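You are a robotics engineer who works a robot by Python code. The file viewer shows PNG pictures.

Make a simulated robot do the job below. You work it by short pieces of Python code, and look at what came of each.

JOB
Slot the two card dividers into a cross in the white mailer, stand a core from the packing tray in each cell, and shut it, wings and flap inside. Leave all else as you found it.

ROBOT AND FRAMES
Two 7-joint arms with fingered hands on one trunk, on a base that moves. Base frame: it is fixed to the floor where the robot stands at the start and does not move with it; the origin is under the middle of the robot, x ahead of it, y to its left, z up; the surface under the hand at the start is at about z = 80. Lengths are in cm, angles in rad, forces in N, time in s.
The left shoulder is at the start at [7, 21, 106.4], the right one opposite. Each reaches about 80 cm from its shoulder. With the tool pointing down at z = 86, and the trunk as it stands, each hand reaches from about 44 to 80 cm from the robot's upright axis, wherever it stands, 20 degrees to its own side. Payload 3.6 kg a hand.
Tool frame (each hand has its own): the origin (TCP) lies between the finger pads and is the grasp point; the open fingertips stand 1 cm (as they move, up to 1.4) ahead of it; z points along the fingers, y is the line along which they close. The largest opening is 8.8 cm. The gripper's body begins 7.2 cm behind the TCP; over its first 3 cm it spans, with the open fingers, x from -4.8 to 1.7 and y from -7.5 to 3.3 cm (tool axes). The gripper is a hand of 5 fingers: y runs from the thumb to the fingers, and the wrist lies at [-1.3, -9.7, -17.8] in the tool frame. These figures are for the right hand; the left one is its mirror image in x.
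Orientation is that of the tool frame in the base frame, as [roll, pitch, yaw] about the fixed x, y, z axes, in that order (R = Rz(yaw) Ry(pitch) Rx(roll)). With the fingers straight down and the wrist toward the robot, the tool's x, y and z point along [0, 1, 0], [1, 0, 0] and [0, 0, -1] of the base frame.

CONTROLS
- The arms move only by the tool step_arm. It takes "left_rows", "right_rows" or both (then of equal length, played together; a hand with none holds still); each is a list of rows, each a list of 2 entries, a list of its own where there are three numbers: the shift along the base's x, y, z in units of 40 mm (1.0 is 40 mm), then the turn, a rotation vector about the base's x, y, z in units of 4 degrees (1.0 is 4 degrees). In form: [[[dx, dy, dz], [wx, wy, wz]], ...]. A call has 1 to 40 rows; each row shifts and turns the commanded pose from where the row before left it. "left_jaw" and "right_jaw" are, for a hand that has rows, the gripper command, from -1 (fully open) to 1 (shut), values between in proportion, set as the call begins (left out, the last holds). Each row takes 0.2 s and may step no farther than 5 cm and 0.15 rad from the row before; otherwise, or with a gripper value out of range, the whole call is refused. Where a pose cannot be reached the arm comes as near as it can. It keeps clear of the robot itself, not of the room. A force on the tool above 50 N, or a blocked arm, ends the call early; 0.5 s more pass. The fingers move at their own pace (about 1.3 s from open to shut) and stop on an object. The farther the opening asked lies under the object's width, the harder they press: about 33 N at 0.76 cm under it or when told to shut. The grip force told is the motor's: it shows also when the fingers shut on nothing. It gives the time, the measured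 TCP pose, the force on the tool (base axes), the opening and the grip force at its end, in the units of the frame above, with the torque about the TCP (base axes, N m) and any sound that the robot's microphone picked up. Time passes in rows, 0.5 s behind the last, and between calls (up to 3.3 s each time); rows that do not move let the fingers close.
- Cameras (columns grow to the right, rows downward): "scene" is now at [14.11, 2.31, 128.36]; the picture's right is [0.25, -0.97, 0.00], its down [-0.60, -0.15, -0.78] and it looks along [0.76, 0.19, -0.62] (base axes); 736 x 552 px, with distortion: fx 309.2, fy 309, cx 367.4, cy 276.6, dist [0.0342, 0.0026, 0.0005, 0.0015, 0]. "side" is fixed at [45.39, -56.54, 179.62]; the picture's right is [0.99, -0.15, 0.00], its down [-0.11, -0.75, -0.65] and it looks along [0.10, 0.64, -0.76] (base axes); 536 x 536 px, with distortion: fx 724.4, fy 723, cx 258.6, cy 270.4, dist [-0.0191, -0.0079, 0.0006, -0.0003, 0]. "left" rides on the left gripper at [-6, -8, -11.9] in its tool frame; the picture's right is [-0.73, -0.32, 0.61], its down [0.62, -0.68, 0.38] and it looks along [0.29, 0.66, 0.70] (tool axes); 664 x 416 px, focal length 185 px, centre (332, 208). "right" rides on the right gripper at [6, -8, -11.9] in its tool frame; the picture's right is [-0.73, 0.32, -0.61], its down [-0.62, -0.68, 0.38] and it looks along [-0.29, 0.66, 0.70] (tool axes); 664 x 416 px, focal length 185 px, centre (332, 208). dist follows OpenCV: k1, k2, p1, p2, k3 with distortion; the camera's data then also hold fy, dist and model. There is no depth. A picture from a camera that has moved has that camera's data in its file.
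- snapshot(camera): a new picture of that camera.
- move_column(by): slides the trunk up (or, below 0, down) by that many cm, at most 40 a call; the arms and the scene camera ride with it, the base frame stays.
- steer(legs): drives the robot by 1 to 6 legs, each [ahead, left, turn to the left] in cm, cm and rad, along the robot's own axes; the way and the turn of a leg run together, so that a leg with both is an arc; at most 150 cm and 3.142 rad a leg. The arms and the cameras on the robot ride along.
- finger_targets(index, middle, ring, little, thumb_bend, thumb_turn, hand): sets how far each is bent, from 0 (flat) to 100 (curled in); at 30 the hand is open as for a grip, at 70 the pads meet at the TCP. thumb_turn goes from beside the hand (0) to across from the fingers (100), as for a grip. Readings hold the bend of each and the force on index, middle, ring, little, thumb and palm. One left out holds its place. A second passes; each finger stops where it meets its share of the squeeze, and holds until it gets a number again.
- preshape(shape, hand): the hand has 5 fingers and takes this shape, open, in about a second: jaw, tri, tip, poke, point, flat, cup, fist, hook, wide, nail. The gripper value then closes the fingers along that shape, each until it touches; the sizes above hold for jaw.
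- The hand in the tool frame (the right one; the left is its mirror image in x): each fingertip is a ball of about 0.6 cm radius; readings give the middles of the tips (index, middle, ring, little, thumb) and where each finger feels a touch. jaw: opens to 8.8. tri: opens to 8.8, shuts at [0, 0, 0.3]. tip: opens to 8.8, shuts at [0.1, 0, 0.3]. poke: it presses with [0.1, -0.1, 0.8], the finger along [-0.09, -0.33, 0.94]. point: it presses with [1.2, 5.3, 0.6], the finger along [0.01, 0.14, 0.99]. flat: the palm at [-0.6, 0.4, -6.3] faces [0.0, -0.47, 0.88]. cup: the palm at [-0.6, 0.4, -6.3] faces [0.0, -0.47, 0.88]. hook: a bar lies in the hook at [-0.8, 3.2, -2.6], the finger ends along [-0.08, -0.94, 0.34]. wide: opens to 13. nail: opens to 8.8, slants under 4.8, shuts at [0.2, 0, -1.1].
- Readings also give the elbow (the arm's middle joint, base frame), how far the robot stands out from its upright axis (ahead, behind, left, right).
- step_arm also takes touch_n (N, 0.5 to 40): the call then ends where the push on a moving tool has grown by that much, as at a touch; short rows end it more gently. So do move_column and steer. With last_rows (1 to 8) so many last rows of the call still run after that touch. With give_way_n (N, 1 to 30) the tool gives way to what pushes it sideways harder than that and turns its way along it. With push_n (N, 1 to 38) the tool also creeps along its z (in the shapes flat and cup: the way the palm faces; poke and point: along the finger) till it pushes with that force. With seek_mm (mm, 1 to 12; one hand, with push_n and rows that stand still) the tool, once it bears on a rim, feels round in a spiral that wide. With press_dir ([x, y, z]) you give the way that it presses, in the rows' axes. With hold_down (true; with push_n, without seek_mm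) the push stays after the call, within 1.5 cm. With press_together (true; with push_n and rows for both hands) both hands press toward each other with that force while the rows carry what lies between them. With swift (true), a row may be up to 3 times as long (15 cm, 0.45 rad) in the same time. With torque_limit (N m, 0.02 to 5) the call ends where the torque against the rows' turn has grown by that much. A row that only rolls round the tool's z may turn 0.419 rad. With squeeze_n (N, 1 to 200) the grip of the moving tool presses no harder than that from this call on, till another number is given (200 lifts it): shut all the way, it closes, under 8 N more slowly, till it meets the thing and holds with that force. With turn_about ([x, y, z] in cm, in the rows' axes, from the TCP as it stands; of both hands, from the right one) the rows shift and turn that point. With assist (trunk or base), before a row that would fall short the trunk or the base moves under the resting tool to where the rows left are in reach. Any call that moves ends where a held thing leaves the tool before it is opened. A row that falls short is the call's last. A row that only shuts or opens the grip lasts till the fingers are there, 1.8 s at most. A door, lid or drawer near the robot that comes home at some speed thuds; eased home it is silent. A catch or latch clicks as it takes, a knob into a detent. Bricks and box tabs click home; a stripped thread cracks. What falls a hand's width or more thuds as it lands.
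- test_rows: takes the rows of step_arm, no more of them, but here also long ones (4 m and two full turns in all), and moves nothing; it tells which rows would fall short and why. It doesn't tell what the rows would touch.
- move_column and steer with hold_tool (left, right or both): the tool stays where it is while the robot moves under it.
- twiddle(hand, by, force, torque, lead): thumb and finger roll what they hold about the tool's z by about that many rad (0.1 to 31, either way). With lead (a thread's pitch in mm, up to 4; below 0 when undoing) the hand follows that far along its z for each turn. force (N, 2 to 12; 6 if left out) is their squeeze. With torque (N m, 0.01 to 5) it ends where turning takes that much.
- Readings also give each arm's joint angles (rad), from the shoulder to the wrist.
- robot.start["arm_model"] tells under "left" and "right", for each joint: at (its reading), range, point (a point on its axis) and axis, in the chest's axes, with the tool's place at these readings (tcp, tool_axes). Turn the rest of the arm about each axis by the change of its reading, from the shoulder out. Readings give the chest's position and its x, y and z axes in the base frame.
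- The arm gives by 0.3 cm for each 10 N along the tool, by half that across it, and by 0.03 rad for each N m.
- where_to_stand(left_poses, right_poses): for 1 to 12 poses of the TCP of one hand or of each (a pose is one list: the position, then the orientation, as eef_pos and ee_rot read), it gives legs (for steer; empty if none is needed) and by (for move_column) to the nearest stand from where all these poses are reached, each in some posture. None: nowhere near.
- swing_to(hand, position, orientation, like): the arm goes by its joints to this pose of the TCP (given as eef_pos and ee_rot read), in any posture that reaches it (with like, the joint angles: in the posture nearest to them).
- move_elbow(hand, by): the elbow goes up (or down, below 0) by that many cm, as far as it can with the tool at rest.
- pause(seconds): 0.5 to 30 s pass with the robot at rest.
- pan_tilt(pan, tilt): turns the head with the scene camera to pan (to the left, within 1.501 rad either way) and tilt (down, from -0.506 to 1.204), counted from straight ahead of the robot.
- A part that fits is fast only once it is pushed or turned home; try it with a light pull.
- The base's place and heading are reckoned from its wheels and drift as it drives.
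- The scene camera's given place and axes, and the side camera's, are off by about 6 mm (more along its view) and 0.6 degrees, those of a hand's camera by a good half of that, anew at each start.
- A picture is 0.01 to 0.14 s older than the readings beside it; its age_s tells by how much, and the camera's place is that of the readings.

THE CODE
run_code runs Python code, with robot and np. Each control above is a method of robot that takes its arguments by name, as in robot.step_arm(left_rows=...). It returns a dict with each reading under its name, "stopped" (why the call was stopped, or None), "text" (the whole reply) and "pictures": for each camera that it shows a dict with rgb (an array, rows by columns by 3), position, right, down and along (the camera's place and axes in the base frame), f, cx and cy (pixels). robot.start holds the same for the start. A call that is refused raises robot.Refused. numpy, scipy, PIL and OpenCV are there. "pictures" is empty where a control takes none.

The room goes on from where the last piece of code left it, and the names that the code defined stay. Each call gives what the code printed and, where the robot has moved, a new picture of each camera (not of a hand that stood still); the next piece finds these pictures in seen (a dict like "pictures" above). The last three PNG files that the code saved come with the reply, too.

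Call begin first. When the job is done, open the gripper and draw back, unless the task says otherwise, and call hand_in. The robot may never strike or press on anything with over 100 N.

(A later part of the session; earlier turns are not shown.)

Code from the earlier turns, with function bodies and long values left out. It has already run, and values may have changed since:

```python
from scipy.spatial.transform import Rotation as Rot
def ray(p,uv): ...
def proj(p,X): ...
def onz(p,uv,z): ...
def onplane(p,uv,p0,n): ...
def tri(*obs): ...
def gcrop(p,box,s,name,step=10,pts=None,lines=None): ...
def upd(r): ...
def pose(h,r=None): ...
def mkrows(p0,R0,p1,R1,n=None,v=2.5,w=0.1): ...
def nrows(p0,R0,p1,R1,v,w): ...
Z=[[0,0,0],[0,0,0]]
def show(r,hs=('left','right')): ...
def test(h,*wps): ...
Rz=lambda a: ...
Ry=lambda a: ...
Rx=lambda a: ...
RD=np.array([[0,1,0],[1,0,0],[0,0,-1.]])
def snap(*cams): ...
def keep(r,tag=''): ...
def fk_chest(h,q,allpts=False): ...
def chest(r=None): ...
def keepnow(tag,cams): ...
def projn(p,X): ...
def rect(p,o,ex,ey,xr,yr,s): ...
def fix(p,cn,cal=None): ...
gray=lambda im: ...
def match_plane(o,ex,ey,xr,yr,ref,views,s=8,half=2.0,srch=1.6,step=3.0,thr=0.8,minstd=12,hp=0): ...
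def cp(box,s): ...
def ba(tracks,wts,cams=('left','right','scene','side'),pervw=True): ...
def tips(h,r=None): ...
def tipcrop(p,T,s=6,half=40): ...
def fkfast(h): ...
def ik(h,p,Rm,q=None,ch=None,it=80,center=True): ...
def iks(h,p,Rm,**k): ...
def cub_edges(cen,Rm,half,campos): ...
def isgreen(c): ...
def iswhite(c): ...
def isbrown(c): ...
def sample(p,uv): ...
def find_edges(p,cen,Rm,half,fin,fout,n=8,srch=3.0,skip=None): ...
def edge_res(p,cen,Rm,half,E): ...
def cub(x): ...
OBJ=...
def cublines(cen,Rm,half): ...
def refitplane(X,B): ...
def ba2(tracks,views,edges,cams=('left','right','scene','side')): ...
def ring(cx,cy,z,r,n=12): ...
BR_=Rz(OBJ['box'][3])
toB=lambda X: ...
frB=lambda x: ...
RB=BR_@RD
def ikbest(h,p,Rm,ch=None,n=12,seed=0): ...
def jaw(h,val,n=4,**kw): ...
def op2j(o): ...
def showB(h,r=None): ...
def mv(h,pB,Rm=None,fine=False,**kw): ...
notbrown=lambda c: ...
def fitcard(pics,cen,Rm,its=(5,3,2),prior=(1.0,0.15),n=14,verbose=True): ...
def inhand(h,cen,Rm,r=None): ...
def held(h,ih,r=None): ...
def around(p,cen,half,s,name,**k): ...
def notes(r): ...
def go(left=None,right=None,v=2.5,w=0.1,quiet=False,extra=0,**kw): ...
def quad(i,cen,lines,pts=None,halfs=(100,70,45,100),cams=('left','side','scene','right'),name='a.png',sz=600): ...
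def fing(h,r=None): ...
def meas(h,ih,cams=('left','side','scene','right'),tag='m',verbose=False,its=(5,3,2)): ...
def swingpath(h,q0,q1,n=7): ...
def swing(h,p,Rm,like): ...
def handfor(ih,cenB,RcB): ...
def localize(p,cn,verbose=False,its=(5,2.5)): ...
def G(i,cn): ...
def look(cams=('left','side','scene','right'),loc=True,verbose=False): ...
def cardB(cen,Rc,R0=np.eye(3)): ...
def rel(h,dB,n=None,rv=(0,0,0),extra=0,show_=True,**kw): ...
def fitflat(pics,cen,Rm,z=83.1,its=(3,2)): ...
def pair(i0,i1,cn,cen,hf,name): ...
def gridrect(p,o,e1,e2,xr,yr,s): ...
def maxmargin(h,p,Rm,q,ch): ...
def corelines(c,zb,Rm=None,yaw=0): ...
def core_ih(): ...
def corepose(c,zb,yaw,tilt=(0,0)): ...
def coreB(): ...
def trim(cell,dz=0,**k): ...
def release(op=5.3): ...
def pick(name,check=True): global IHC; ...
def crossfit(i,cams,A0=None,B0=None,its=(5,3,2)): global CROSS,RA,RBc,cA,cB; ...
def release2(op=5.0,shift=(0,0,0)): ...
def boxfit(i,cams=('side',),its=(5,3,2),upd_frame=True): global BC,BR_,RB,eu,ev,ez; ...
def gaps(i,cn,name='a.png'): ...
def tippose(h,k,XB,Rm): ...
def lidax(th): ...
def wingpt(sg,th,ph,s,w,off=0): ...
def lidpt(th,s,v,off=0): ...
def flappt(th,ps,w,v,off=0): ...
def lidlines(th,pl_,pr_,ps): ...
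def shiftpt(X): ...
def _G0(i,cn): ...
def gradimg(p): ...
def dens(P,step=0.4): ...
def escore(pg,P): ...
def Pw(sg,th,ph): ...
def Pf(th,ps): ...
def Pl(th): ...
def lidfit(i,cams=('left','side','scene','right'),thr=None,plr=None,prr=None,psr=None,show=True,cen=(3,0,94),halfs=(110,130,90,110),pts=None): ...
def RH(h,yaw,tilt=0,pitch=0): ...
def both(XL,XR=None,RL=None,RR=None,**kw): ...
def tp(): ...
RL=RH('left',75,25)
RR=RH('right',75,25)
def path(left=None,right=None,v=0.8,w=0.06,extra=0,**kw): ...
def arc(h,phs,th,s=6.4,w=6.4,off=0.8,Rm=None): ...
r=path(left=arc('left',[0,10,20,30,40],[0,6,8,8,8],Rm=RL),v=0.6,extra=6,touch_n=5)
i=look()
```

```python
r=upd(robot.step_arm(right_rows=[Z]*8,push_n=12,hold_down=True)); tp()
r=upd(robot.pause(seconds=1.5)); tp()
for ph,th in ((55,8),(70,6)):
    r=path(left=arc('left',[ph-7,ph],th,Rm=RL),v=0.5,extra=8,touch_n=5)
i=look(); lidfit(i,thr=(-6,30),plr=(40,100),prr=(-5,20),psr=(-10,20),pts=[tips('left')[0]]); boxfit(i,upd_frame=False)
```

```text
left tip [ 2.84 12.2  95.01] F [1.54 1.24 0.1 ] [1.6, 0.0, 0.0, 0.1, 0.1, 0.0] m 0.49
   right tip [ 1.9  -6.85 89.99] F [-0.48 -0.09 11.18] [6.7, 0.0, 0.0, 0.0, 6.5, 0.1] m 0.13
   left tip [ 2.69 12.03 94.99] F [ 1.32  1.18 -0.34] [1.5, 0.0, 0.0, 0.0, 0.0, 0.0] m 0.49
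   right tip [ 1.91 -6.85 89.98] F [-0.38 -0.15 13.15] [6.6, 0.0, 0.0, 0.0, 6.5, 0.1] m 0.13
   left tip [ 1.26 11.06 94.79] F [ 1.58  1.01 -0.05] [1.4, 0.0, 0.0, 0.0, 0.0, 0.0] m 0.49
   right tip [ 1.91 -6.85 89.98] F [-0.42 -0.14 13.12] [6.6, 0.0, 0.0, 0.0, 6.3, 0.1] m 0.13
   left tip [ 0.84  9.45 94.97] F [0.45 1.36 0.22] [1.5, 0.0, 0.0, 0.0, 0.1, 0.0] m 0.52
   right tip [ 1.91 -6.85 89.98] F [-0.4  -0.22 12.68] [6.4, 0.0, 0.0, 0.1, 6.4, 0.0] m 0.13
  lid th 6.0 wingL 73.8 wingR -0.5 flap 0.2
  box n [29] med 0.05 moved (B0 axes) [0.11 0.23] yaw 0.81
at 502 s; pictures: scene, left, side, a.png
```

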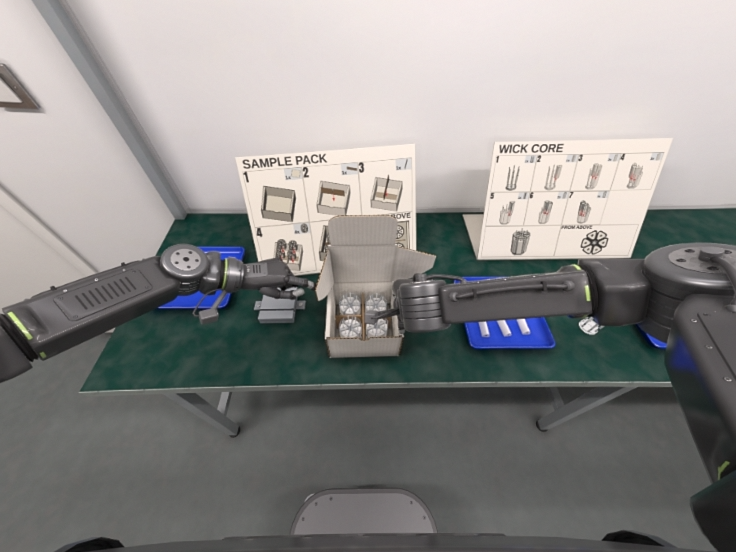

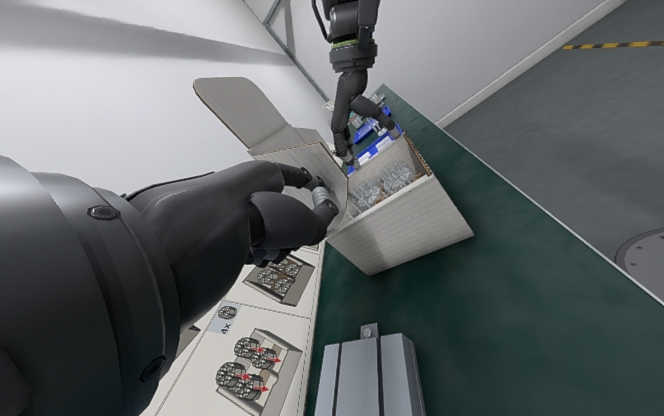

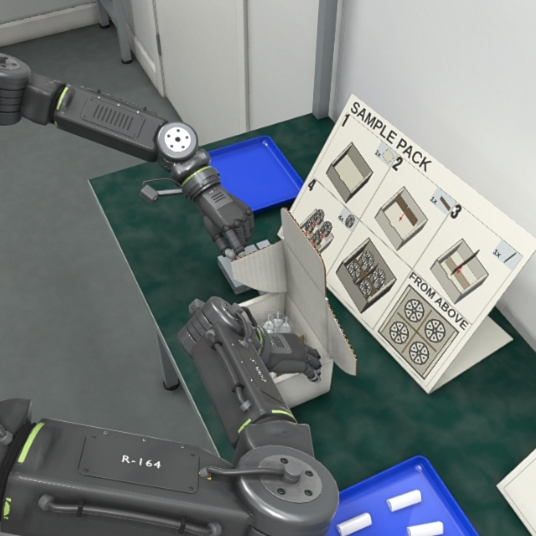

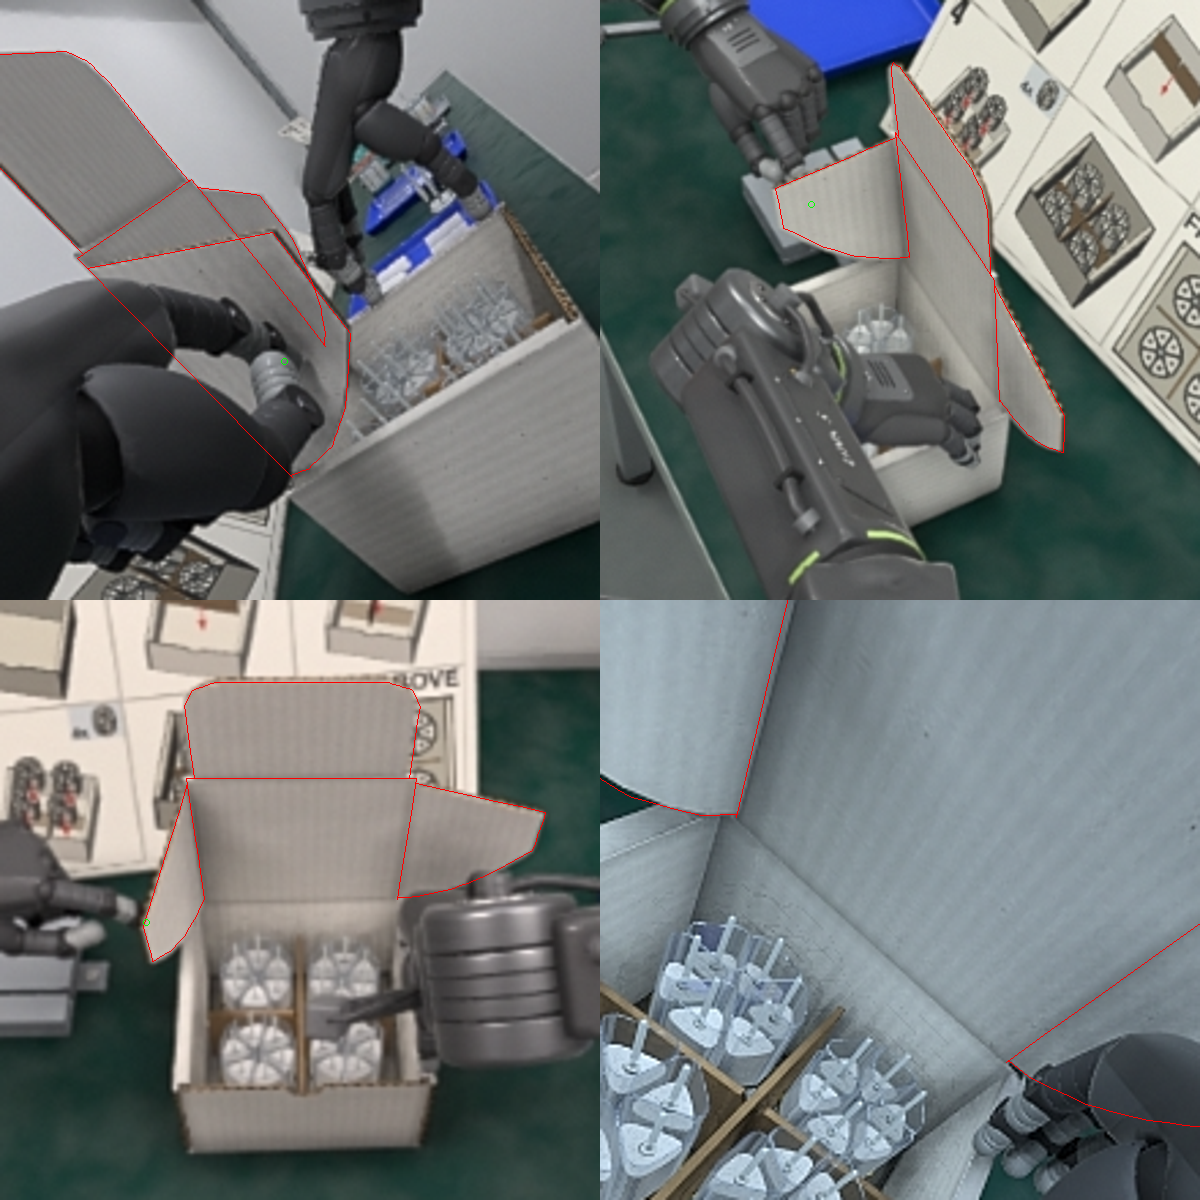

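```python
boxfit(i)
r=path(left=arc('left',[80,88,95],[5,4,3],Rm=RL),v=0.5,extra=8,touch_n=5)
i=look(); lidfit(i,thr=(-6,20),plr=(70,120),prr=(-5,20),psr=(-10,20),show=False)
r=path(left=arc('left',[85,75,65,55,45],3,Rm=RL),v=0.6,extra=8)
i=look(); lidfit(i,thr=(-6,20),plr=(30,100),prr=(-5,20),psr=(-10,20),pts=[tips('left')[0]]); boxfit(i,upd_frame=False)
r=upd(robot.pause(seconds=8)); tp()
i=look(); lidfit(i,thr=(-6,20),plr=(30,100),prr=(-5,20),psr=(-10,20),show=False)
```

```text
box n [29] med 0.05 moved (B0 axes) [0.11 0.23] yaw 0.81
   left tip [-0.03  6.81 95.24] F [0.15 0.97 0.  ] [0.9, 0.0, 0.0, 0.1, 0.0, 0.0] m 0.60
   right tip [ 1.94 -6.99 89.98] F [-0.43 -0.1  12.74] [6.2, 0.1, 0.0, 0.0, 6.4, 0.0] m 0.13
  lid th 1.6 wingL 97.3 wingR 4.3 flap 4.2
   left tip [ 2.87 11.69 95.32] F [-0.01 -0.01 -0.09] [0.0, 0.0, 0.0, 0.0, 0.1, 0.0] m 0.49
   right tip [ 1.94 -7.   89.98] F [-0.28  0.09 12.76] [6.5, 0.0, 0.0, 0.0, 6.4, 0.1] m 0.13
  lid th 0.2 wingL 68.7 wingR 2.5 flap 3.2
  box n [29] med 0.06 moved (B0 axes) [0.11 0.22] yaw 0.84
   left tip [ 2.87 11.69 95.32] F [-0.04 -0.1   0.  ] [0.1, 0.0, 0.0, 0.1, 0.0, 0.0] m 0.49
   right tip [ 1.94 -7.   89.98] F [-0.31  0.07 12.91] [6.3, 0.1, 0.0, 0.1, 6.5, 0.0] m 0.13
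  lid th 0.4 wingL 68.4 wingR 2.2 flap 2.1
at 518 s; pictures: scene, left, side, a.png
```

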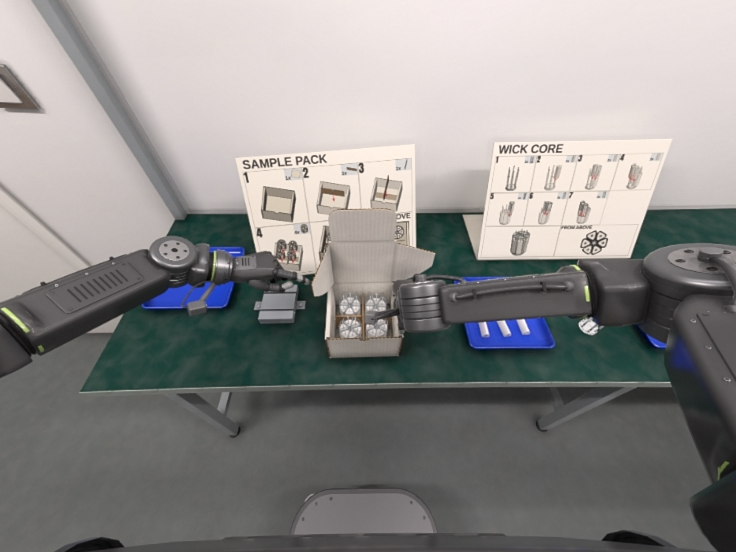

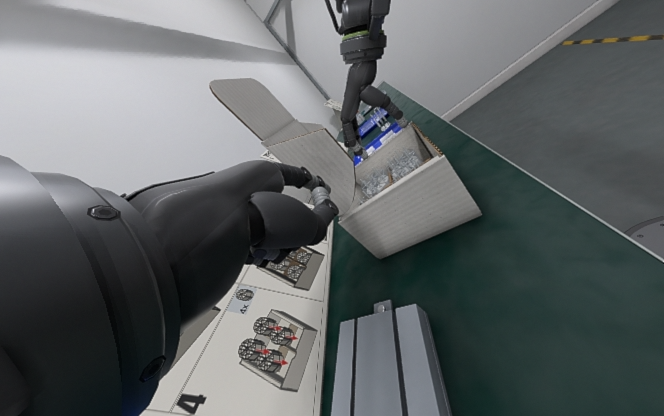

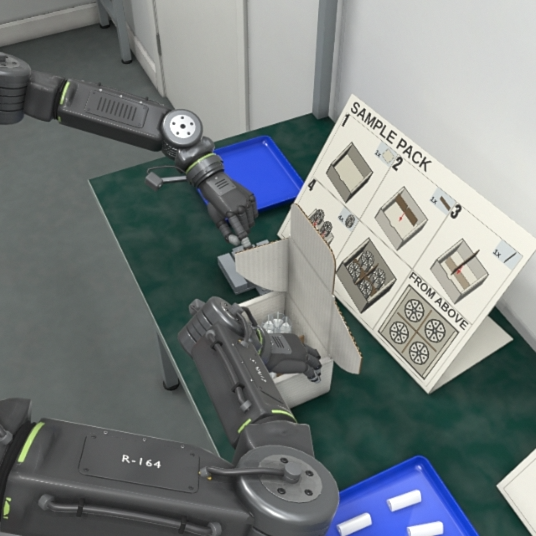

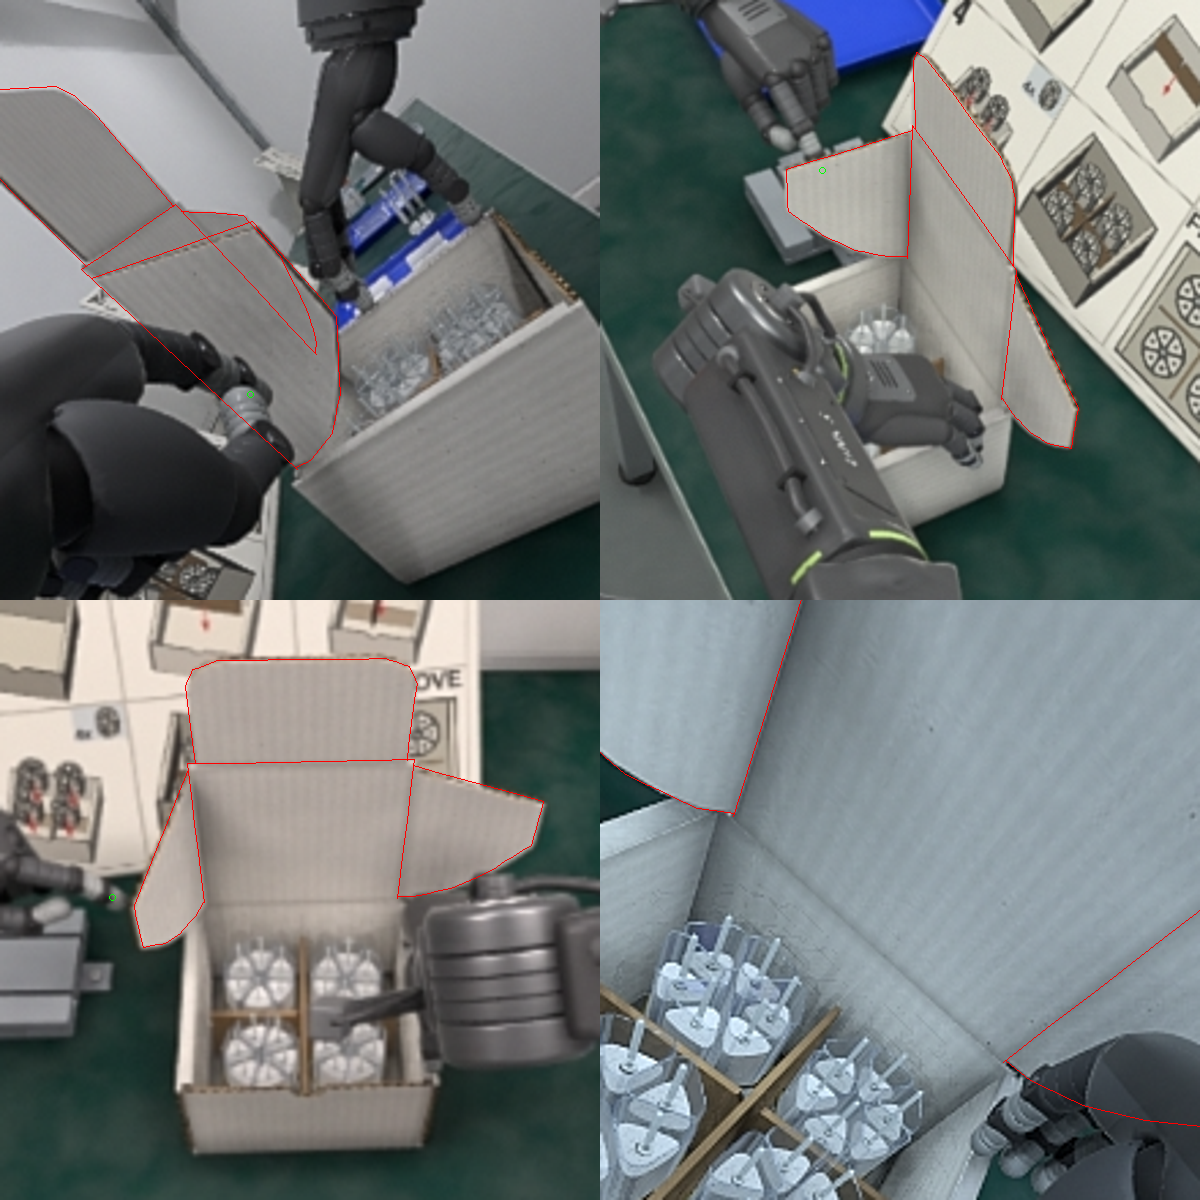

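```python
nP=np.array([0,-0.47,0.883]); dF=np.array([0,0.883,0.47])
def Rflat(a,pitch=0,sg=1):
    R0=Ry(pitch)@RD; n=R0@nP
    return BR_@Rot.from_rotvec(sg*np.radians(a)*n).as_matrix()@R0
print(BR_.T@Rflat(30)@dF, BR_.T@Rflat(30)@nP)
cpt=np.array([0.81,8.91,-1.59])-2.5*dF+0.7*nP
for a in (0,15,30,45):
    out=[]
    for ps in (0,30,60,90,100):
        Rm=Rflat(a); s=ik('left',frB(flappt(0,ps,8,1.0))-Rm@cpt,Rm,q=[1.5,1.2,-1.7,2,1.3,-1,0.3]); out.append(s['m'] if s['ep']<0.05 else -s['ep'])
    T=np.array([[-0.95, 8.04, -2.1], [0.81, 8.91, -1.59], [2.68, 8.06, -1.83], [4.61, 6.28, -2.99], [-3.39, 4.69, -3.93]])
    print(a,np.array(out),s['q']); print((T-cpt)@(BR_.T@Rm).T)
```

```text
[ 0.76 -0.5  -0.41] [-0.47  0.   -0.88]
0 [0.34 0.33 0.3  0.26 0.24] [ 1.98  0.12 -2.25  2.15  0.95 -1.17  2.26]
[[ 1.67 -1.76 -0.05]
 [ 2.54 -0.   -0.56]
 [ 1.69  1.87 -0.32]
 [-0.09  3.8   0.84]
 [-1.68 -4.2   1.78]]
15 [0.43 0.35 0.25 0.25 0.26] [ 1.76  0.46 -2.1   2.25  0.68 -1.13  1.94]
[[ 1.22 -2.09  0.19]
 [ 2.46 -0.65 -0.52]
 [ 2.06  1.38 -0.52]
 [ 0.79  3.79  0.37]
 [-2.57 -3.46  2.26]]
30 [0.5  0.34 0.25 0.24 0.26] [ 1.42  0.76 -1.78  2.25  0.64 -0.95  1.43]
[[ 0.71 -2.27  0.46]
 [ 2.24 -1.25 -0.4 ]
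 [ 2.32  0.8  -0.65]
 [ 1.64  3.53 -0.08]
 [-3.26 -2.47  2.62]]
45 [0.59 0.43 0.33 0.33 0.35] [ 1.26  0.89 -1.63  2.16  0.9  -0.65  0.93]
[[ 0.18 -2.3   0.74]
 [ 1.89 -1.77 -0.21]
 [ 2.43  0.16 -0.71]
 [ 2.4   3.02 -0.49]
 [-3.7  -1.33  2.86]]
at 518 s; pictures: none, as the robot has not moved
```

```python
p0,_=pose('left')
r=mv('left',toB(p0)+[-2,6,8],RL)
r=mv('left',[-2,18,113],RH('left',45))
r=upd(robot.preshape(shape='flat',hand='left'))
RF=Rflat(25); cpt=np.array([0.81,8.91,-1.59])-3.0*dF+0.7*nP
def fl(th,ps,dz=0,v=0.3): return frB(flappt(th,ps,8,v,0.15)+[0,0,dz])-RF@cpt,RF
r=go(left=fl(0.4,2,4.0,8)); notes(r)
r=go(left=fl(0.4,2,1.2),v=1.2,extra=3,touch_n=2); notes(r)
print(toB(tips('left')),r['left_bend'],r['left_joint angles']); tp()
i=look(); lidfit(i,thr=(-6,10),plr=(60,80),prr=(-5,10),psr=(-10,20),pts=tips('left'),cen=(5,0,104))
```

```text
left B: [  0.8   22.68 101.05] rot vs RB [-16.71 -21.07 -75.28] F [ 0.1  -0.03 -0.5 ] open 8.06 grip 0.0 [0.0, 0.0, 0.1, 0.1, 0.1, 0.0] stopped: None
left B: [ -1.86  17.93 112.89] rot vs RB [  0.11   0.12 -44.72] F [0.25 0.13 0.1 ] open 8.06 grip 0.1 [0.0, 0.1, 0.0, 0.1, 0.0, 0.1] stopped: None
left B: [  0.59   9.   112.4 ] rot vs RB [-11.89  -0.08 -22.11] F [-0.61 -0.96  0.3 ] open 8.06 grip 0.0 [0.0, 0.0, 0.0, 0.0, 0.0, 0.1] stopped: None
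left B: [  0.92   1.19 109.43] rot vs RB [-11.89  -0.08 -22.11] F [ 0.1  -0.06  0.11] open 8.06 grip 0.1 [0.0, 0.1, 0.1, 0.0, 0.0, 0.0] stopped: None
[[  8.08  -2.3  112.06]
 [  9.6   -0.96 111.13]
 [  9.38   1.   110.92]
 [  8.62   3.6  111.8 ]
 [  4.21  -2.86 114.13]] [0.0, 0.0, 1.0, 1.0, 32.0, 0.0] [1.517, 0.642, -1.484, 2.016, 1.033, -1.138, 1.175]
   left tip [  8.08  -2.3  112.06] F [ 0.1  -0.06  0.11] [0.0, 0.1, 0.1, 0.0, 0.0, 0.0] m 0.28
   right tip [ 2.   -6.91 89.93] F [-0.04  0.38 12.51] [5.9, 0.0, 0.0, 0.0, 7.3, 0.1] m 0.13
  lid th 0.0 wingL 69.0 wingR 3.5 flap 3.8
at 529 s; pictures: scene, left, side, a.png
```

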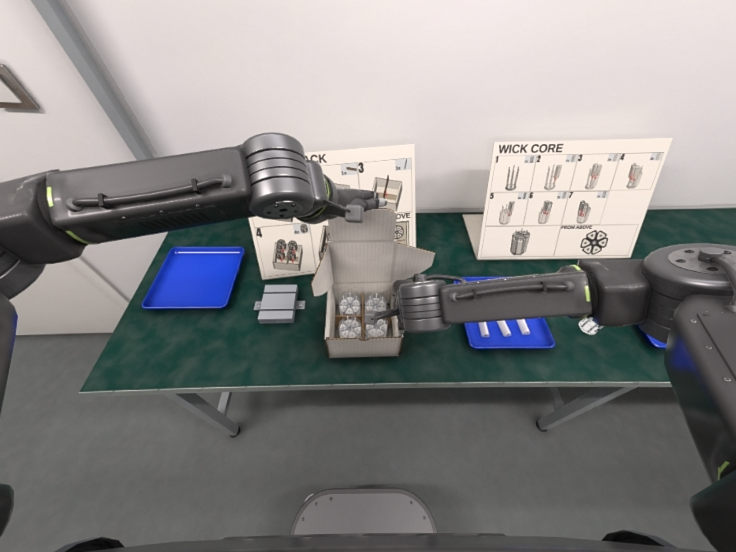

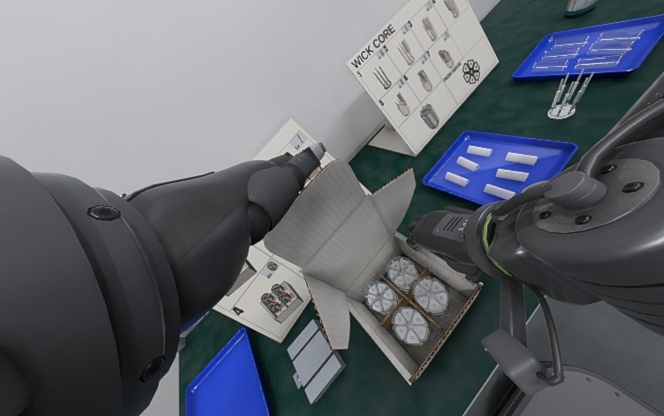

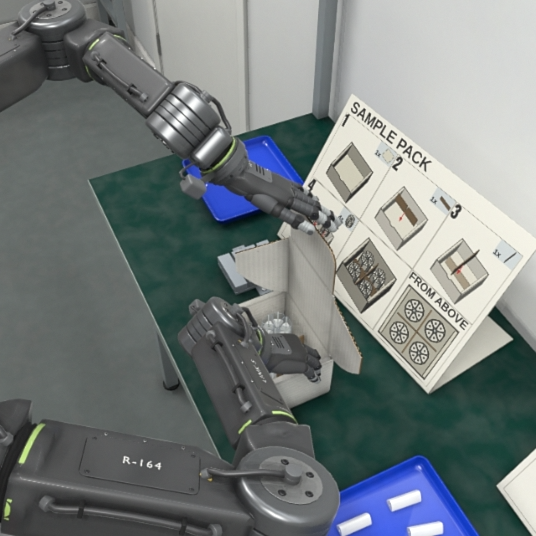

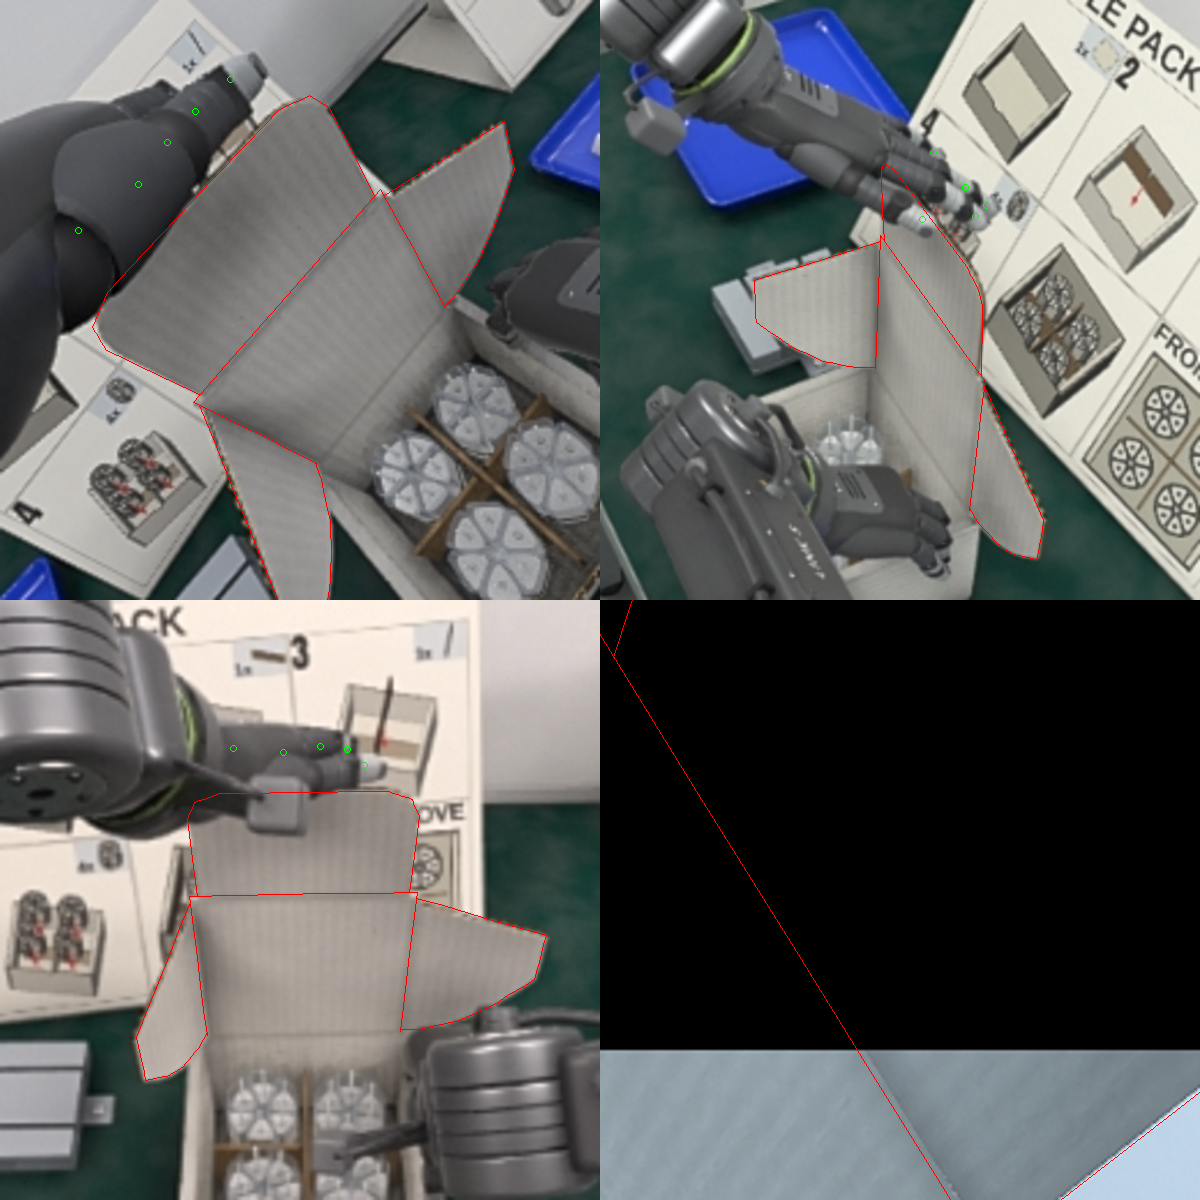

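```python
r=rel('left',[-0.2,0,-1.8],n=12,touch_n=1.5)
r=upd(robot.pause(seconds=0.6)); tp()
off0=toB(pose('left')[0])-toB(fl(0.4,2,0)[0]); print('offset',off0)
dz0=off0[2]
if r['left_finger forces'] and abs(dz0)<0.9:
    r=path(left=[fl(t,p_,dz0) for t,p_ in ((2,10),(3,18),(3,26),(3,35))],v=0.45,extra=6,touch_n=10)
i=look(); lidfit(i,thr=(-10,25),plr=(55,80),prr=(-5,10),psr=(-10,60),pts=tips('left'),cen=(3,0,100),halfs=(110,130,90,150))
```

```text
left B: [  0.74   1.4  107.67] rot vs RB [-11.89  -0.08 -22.11] F [ 0.29 -0.09 -0.3 ] open 8.06 grip 0.0 [0.0, 0.1, 0.4, 0.0, 0.0, 0.1] stopped: None
   left tip [  7.91  -2.11 110.33] F [-0.07 -0.05  0.66] [0.0, 0.0, 0.3, 0.0, 0.0, 0.0] m 0.31
   right tip [ 2.02 -6.92 89.94] F [ 0.23  0.41 12.85] [6.1, 0.0, 0.0, 0.1, 7.0, 0.0] m 0.13
offset [-0.06  0.09 -0.55]
   left tip [  2.86  -2.09 108.72] F [0.36 0.02 1.53] [1.6, 0.0, 0.0, 0.0, 0.0, 0.0] m 0.22
   right tip [ 2.02 -6.92 89.94] F [-0.22  0.68 12.95] [6.0, 0.1, 0.0, 0.1, 6.8, 0.0] m 0.13
  lid th 14.0 wingL 68.2 wingR 3.2 flap 7.2
at 537 s; pictures: scene, left, side, a.png
```

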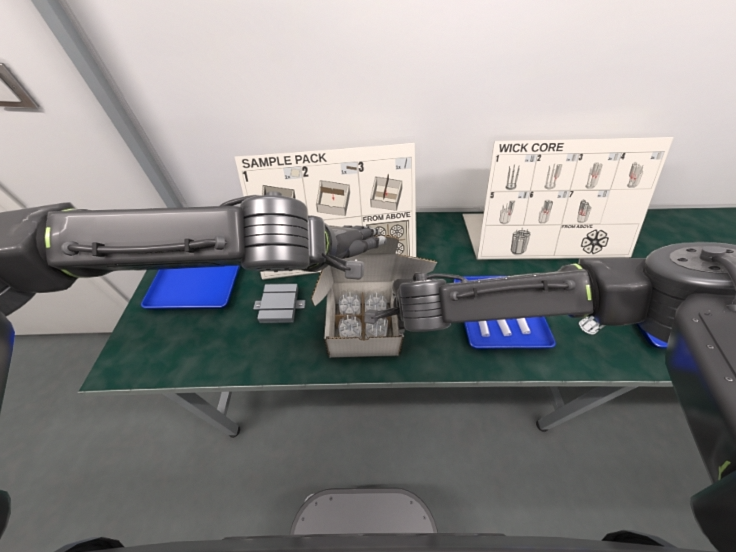

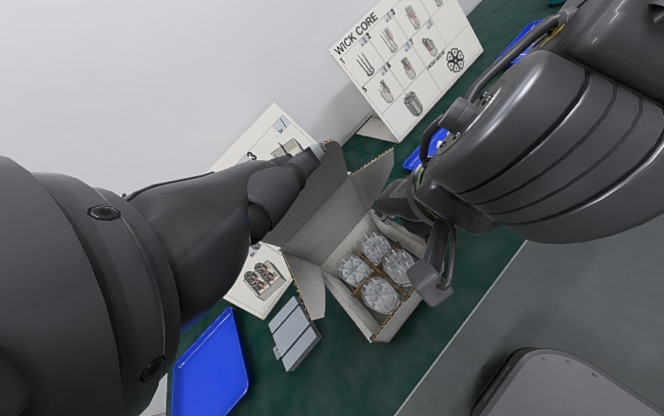

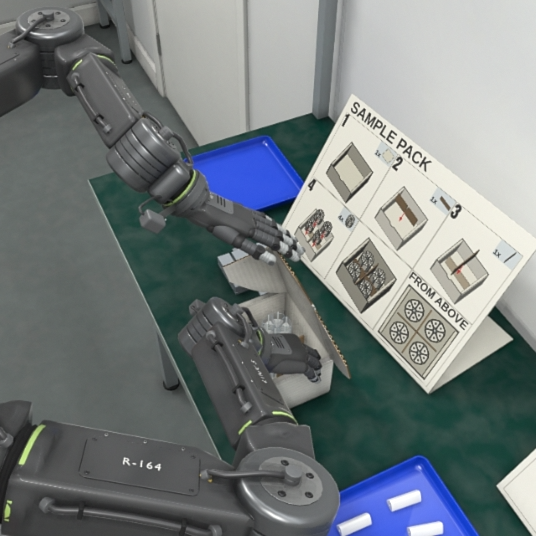

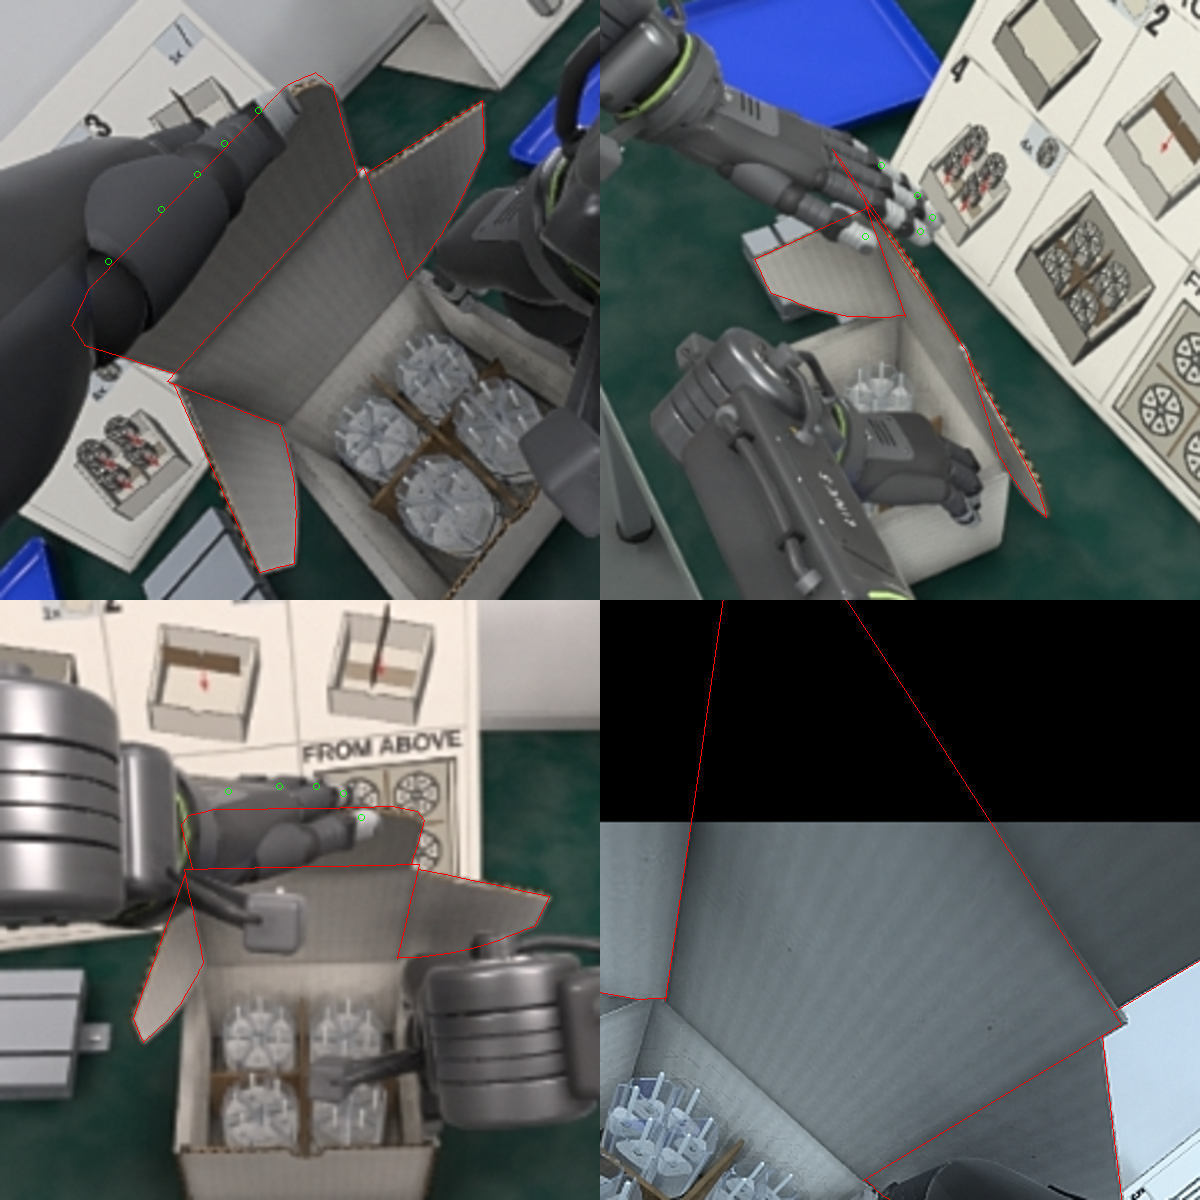

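```python
r=rel('left',[0.1,0,-1.3],n=8,extra=6,touch_n=10); tp(); print(r['left_bend'])
i=look(); lidfit(i,thr=(-10,25),plr=(55,80),prr=(-5,10),psr=(0,70),pts=tips('left'),cen=(3,0,100),halfs=(110,130,90,150))
```

```text
left B: [ -4.24   1.28 104.69] rot vs RB [-11.62  -0.27 -21.88] F [0.05 0.16 3.56] open 0.02 grip 0.0 [2.2, 0.0, 0.0, 0.0, 0.8, 0.1] stopped: None
   left tip [  2.84  -2.23 106.96] F [0.05 0.16 3.56] [2.2, 0.0, 0.0, 0.0, 0.8, 0.1] m 0.25
   right tip [ 2.01 -6.92 89.93] F [ 0.1   0.56 12.64] [5.8, 0.0, 0.0, 0.0, 7.0, 0.0] m 0.13
[1.0, 0.0, 0.0, 1.0, 32.0, 0.0]
  lid th 14.0 wingL 68.8 wingR 2.6 flap 17.6
at 540 s; pictures: scene, left, side, a.png
```

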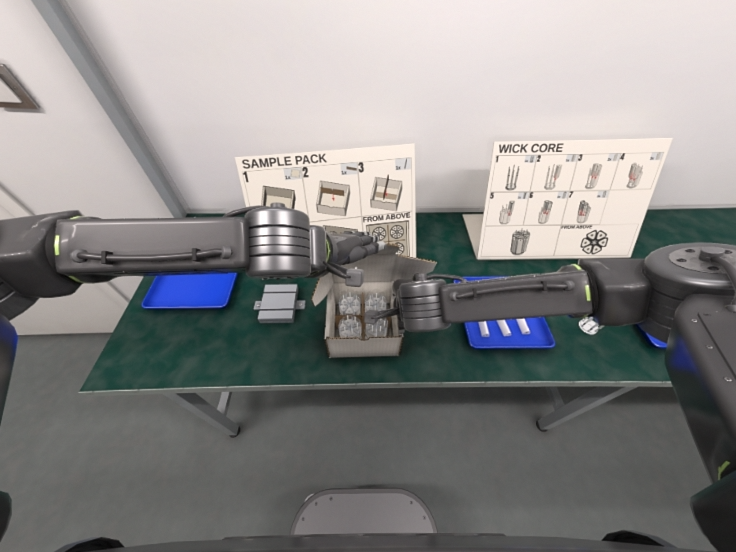

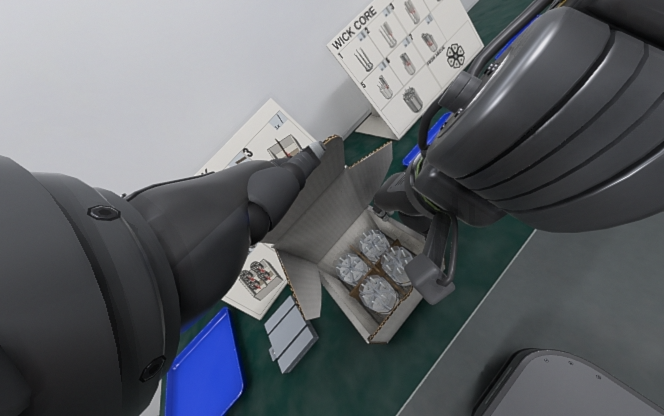

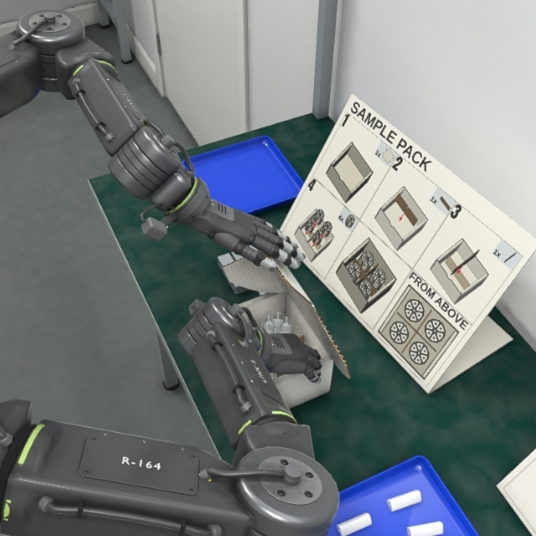

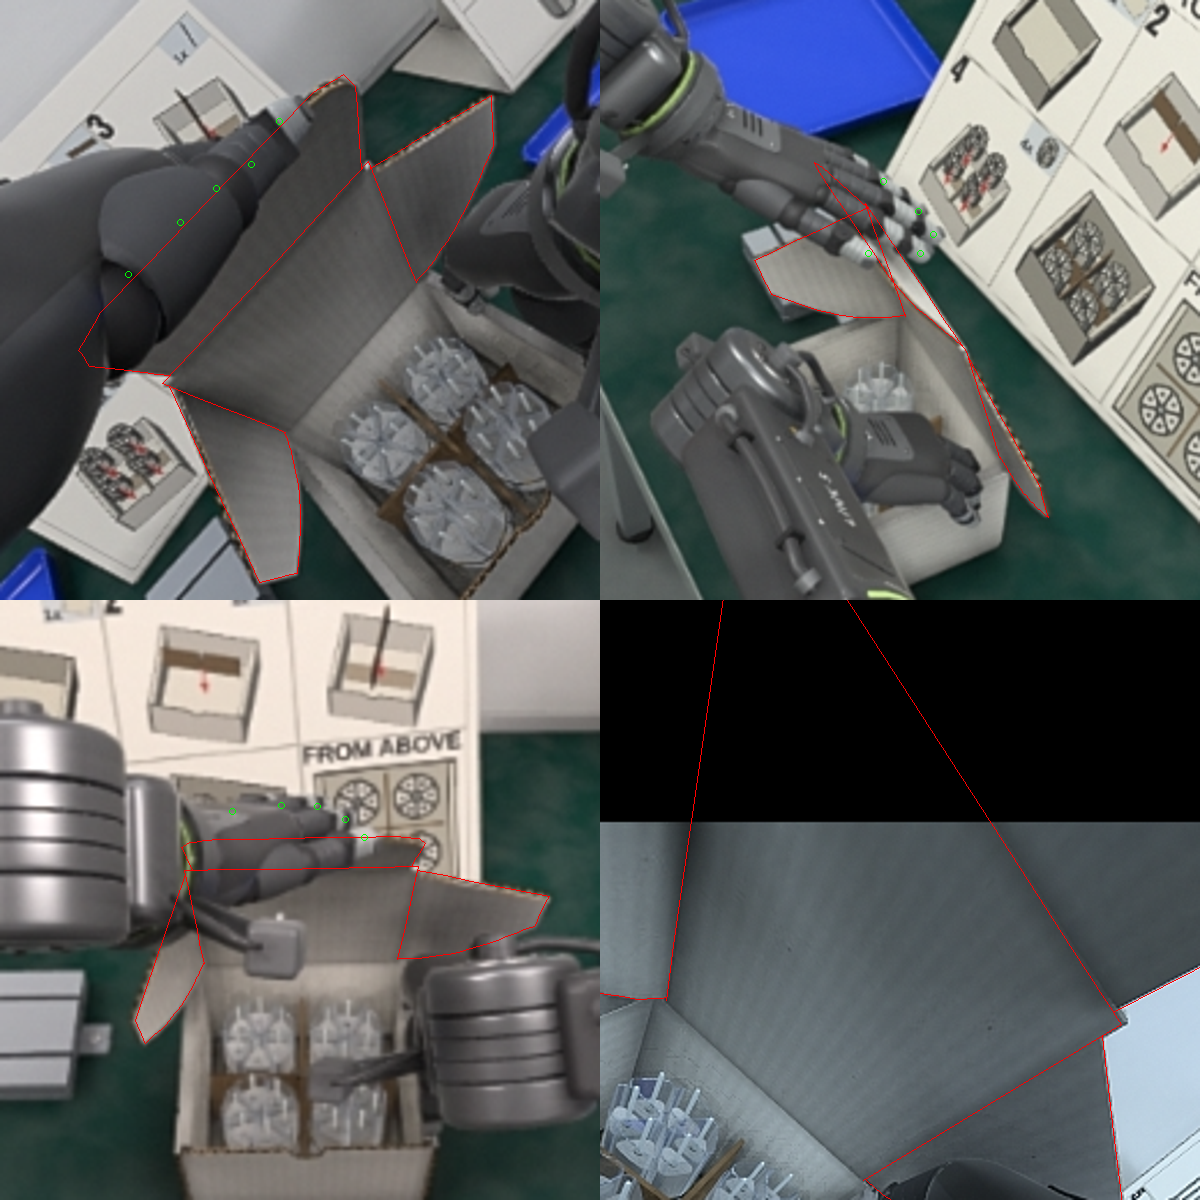

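```python
r=rel('left',[0.4,0,-1.5],n=10,extra=6,touch_n=6); tp(); print(r['left_bend'])
i=look(); lidfit(i,thr=(-10,25),plr=(55,80),prr=(-5,10),psr=(0,70),pts=tips('left'),cen=(3,0,100),halfs=(110,130,90,150)); print(toB(tips('left')))
```

```text
left B: [ -3.91   1.33 103.22] rot vs RB [-11.66  -0.41 -22.15] F [-1.04 -0.05  4.07] open 8.06 grip 0.0 [1.8, 0.7, 0.2, 0.1, 3.9, 0.1] stopped: None
   left tip [  3.25  -2.22 105.9 ] F [-1.04 -0.05  4.07] [1.8, 0.7, 0.2, 0.1, 3.9, 0.1] m 0.27
   right tip [ 2.   -6.93 89.93] F [ 0.3   0.64 12.54] [5.3, 0.0, 0.0, 0.0, 7.2, 0.0] m 0.13
[0.0, 0.0, 0.0, 0.0, 32.0, 0.0]
  lid th 4.8 wingL 66.7 wingR 2.8 flap 42.0
[[  3.25  -2.22 105.9 ]
 [  4.76  -0.84 104.97]
 [  4.8    1.11 105.02]
 [  4.32   3.75 106.34]
 [ -0.57  -2.76 108.06]]
at 544 s; pictures: scene, left, side, a.png
```

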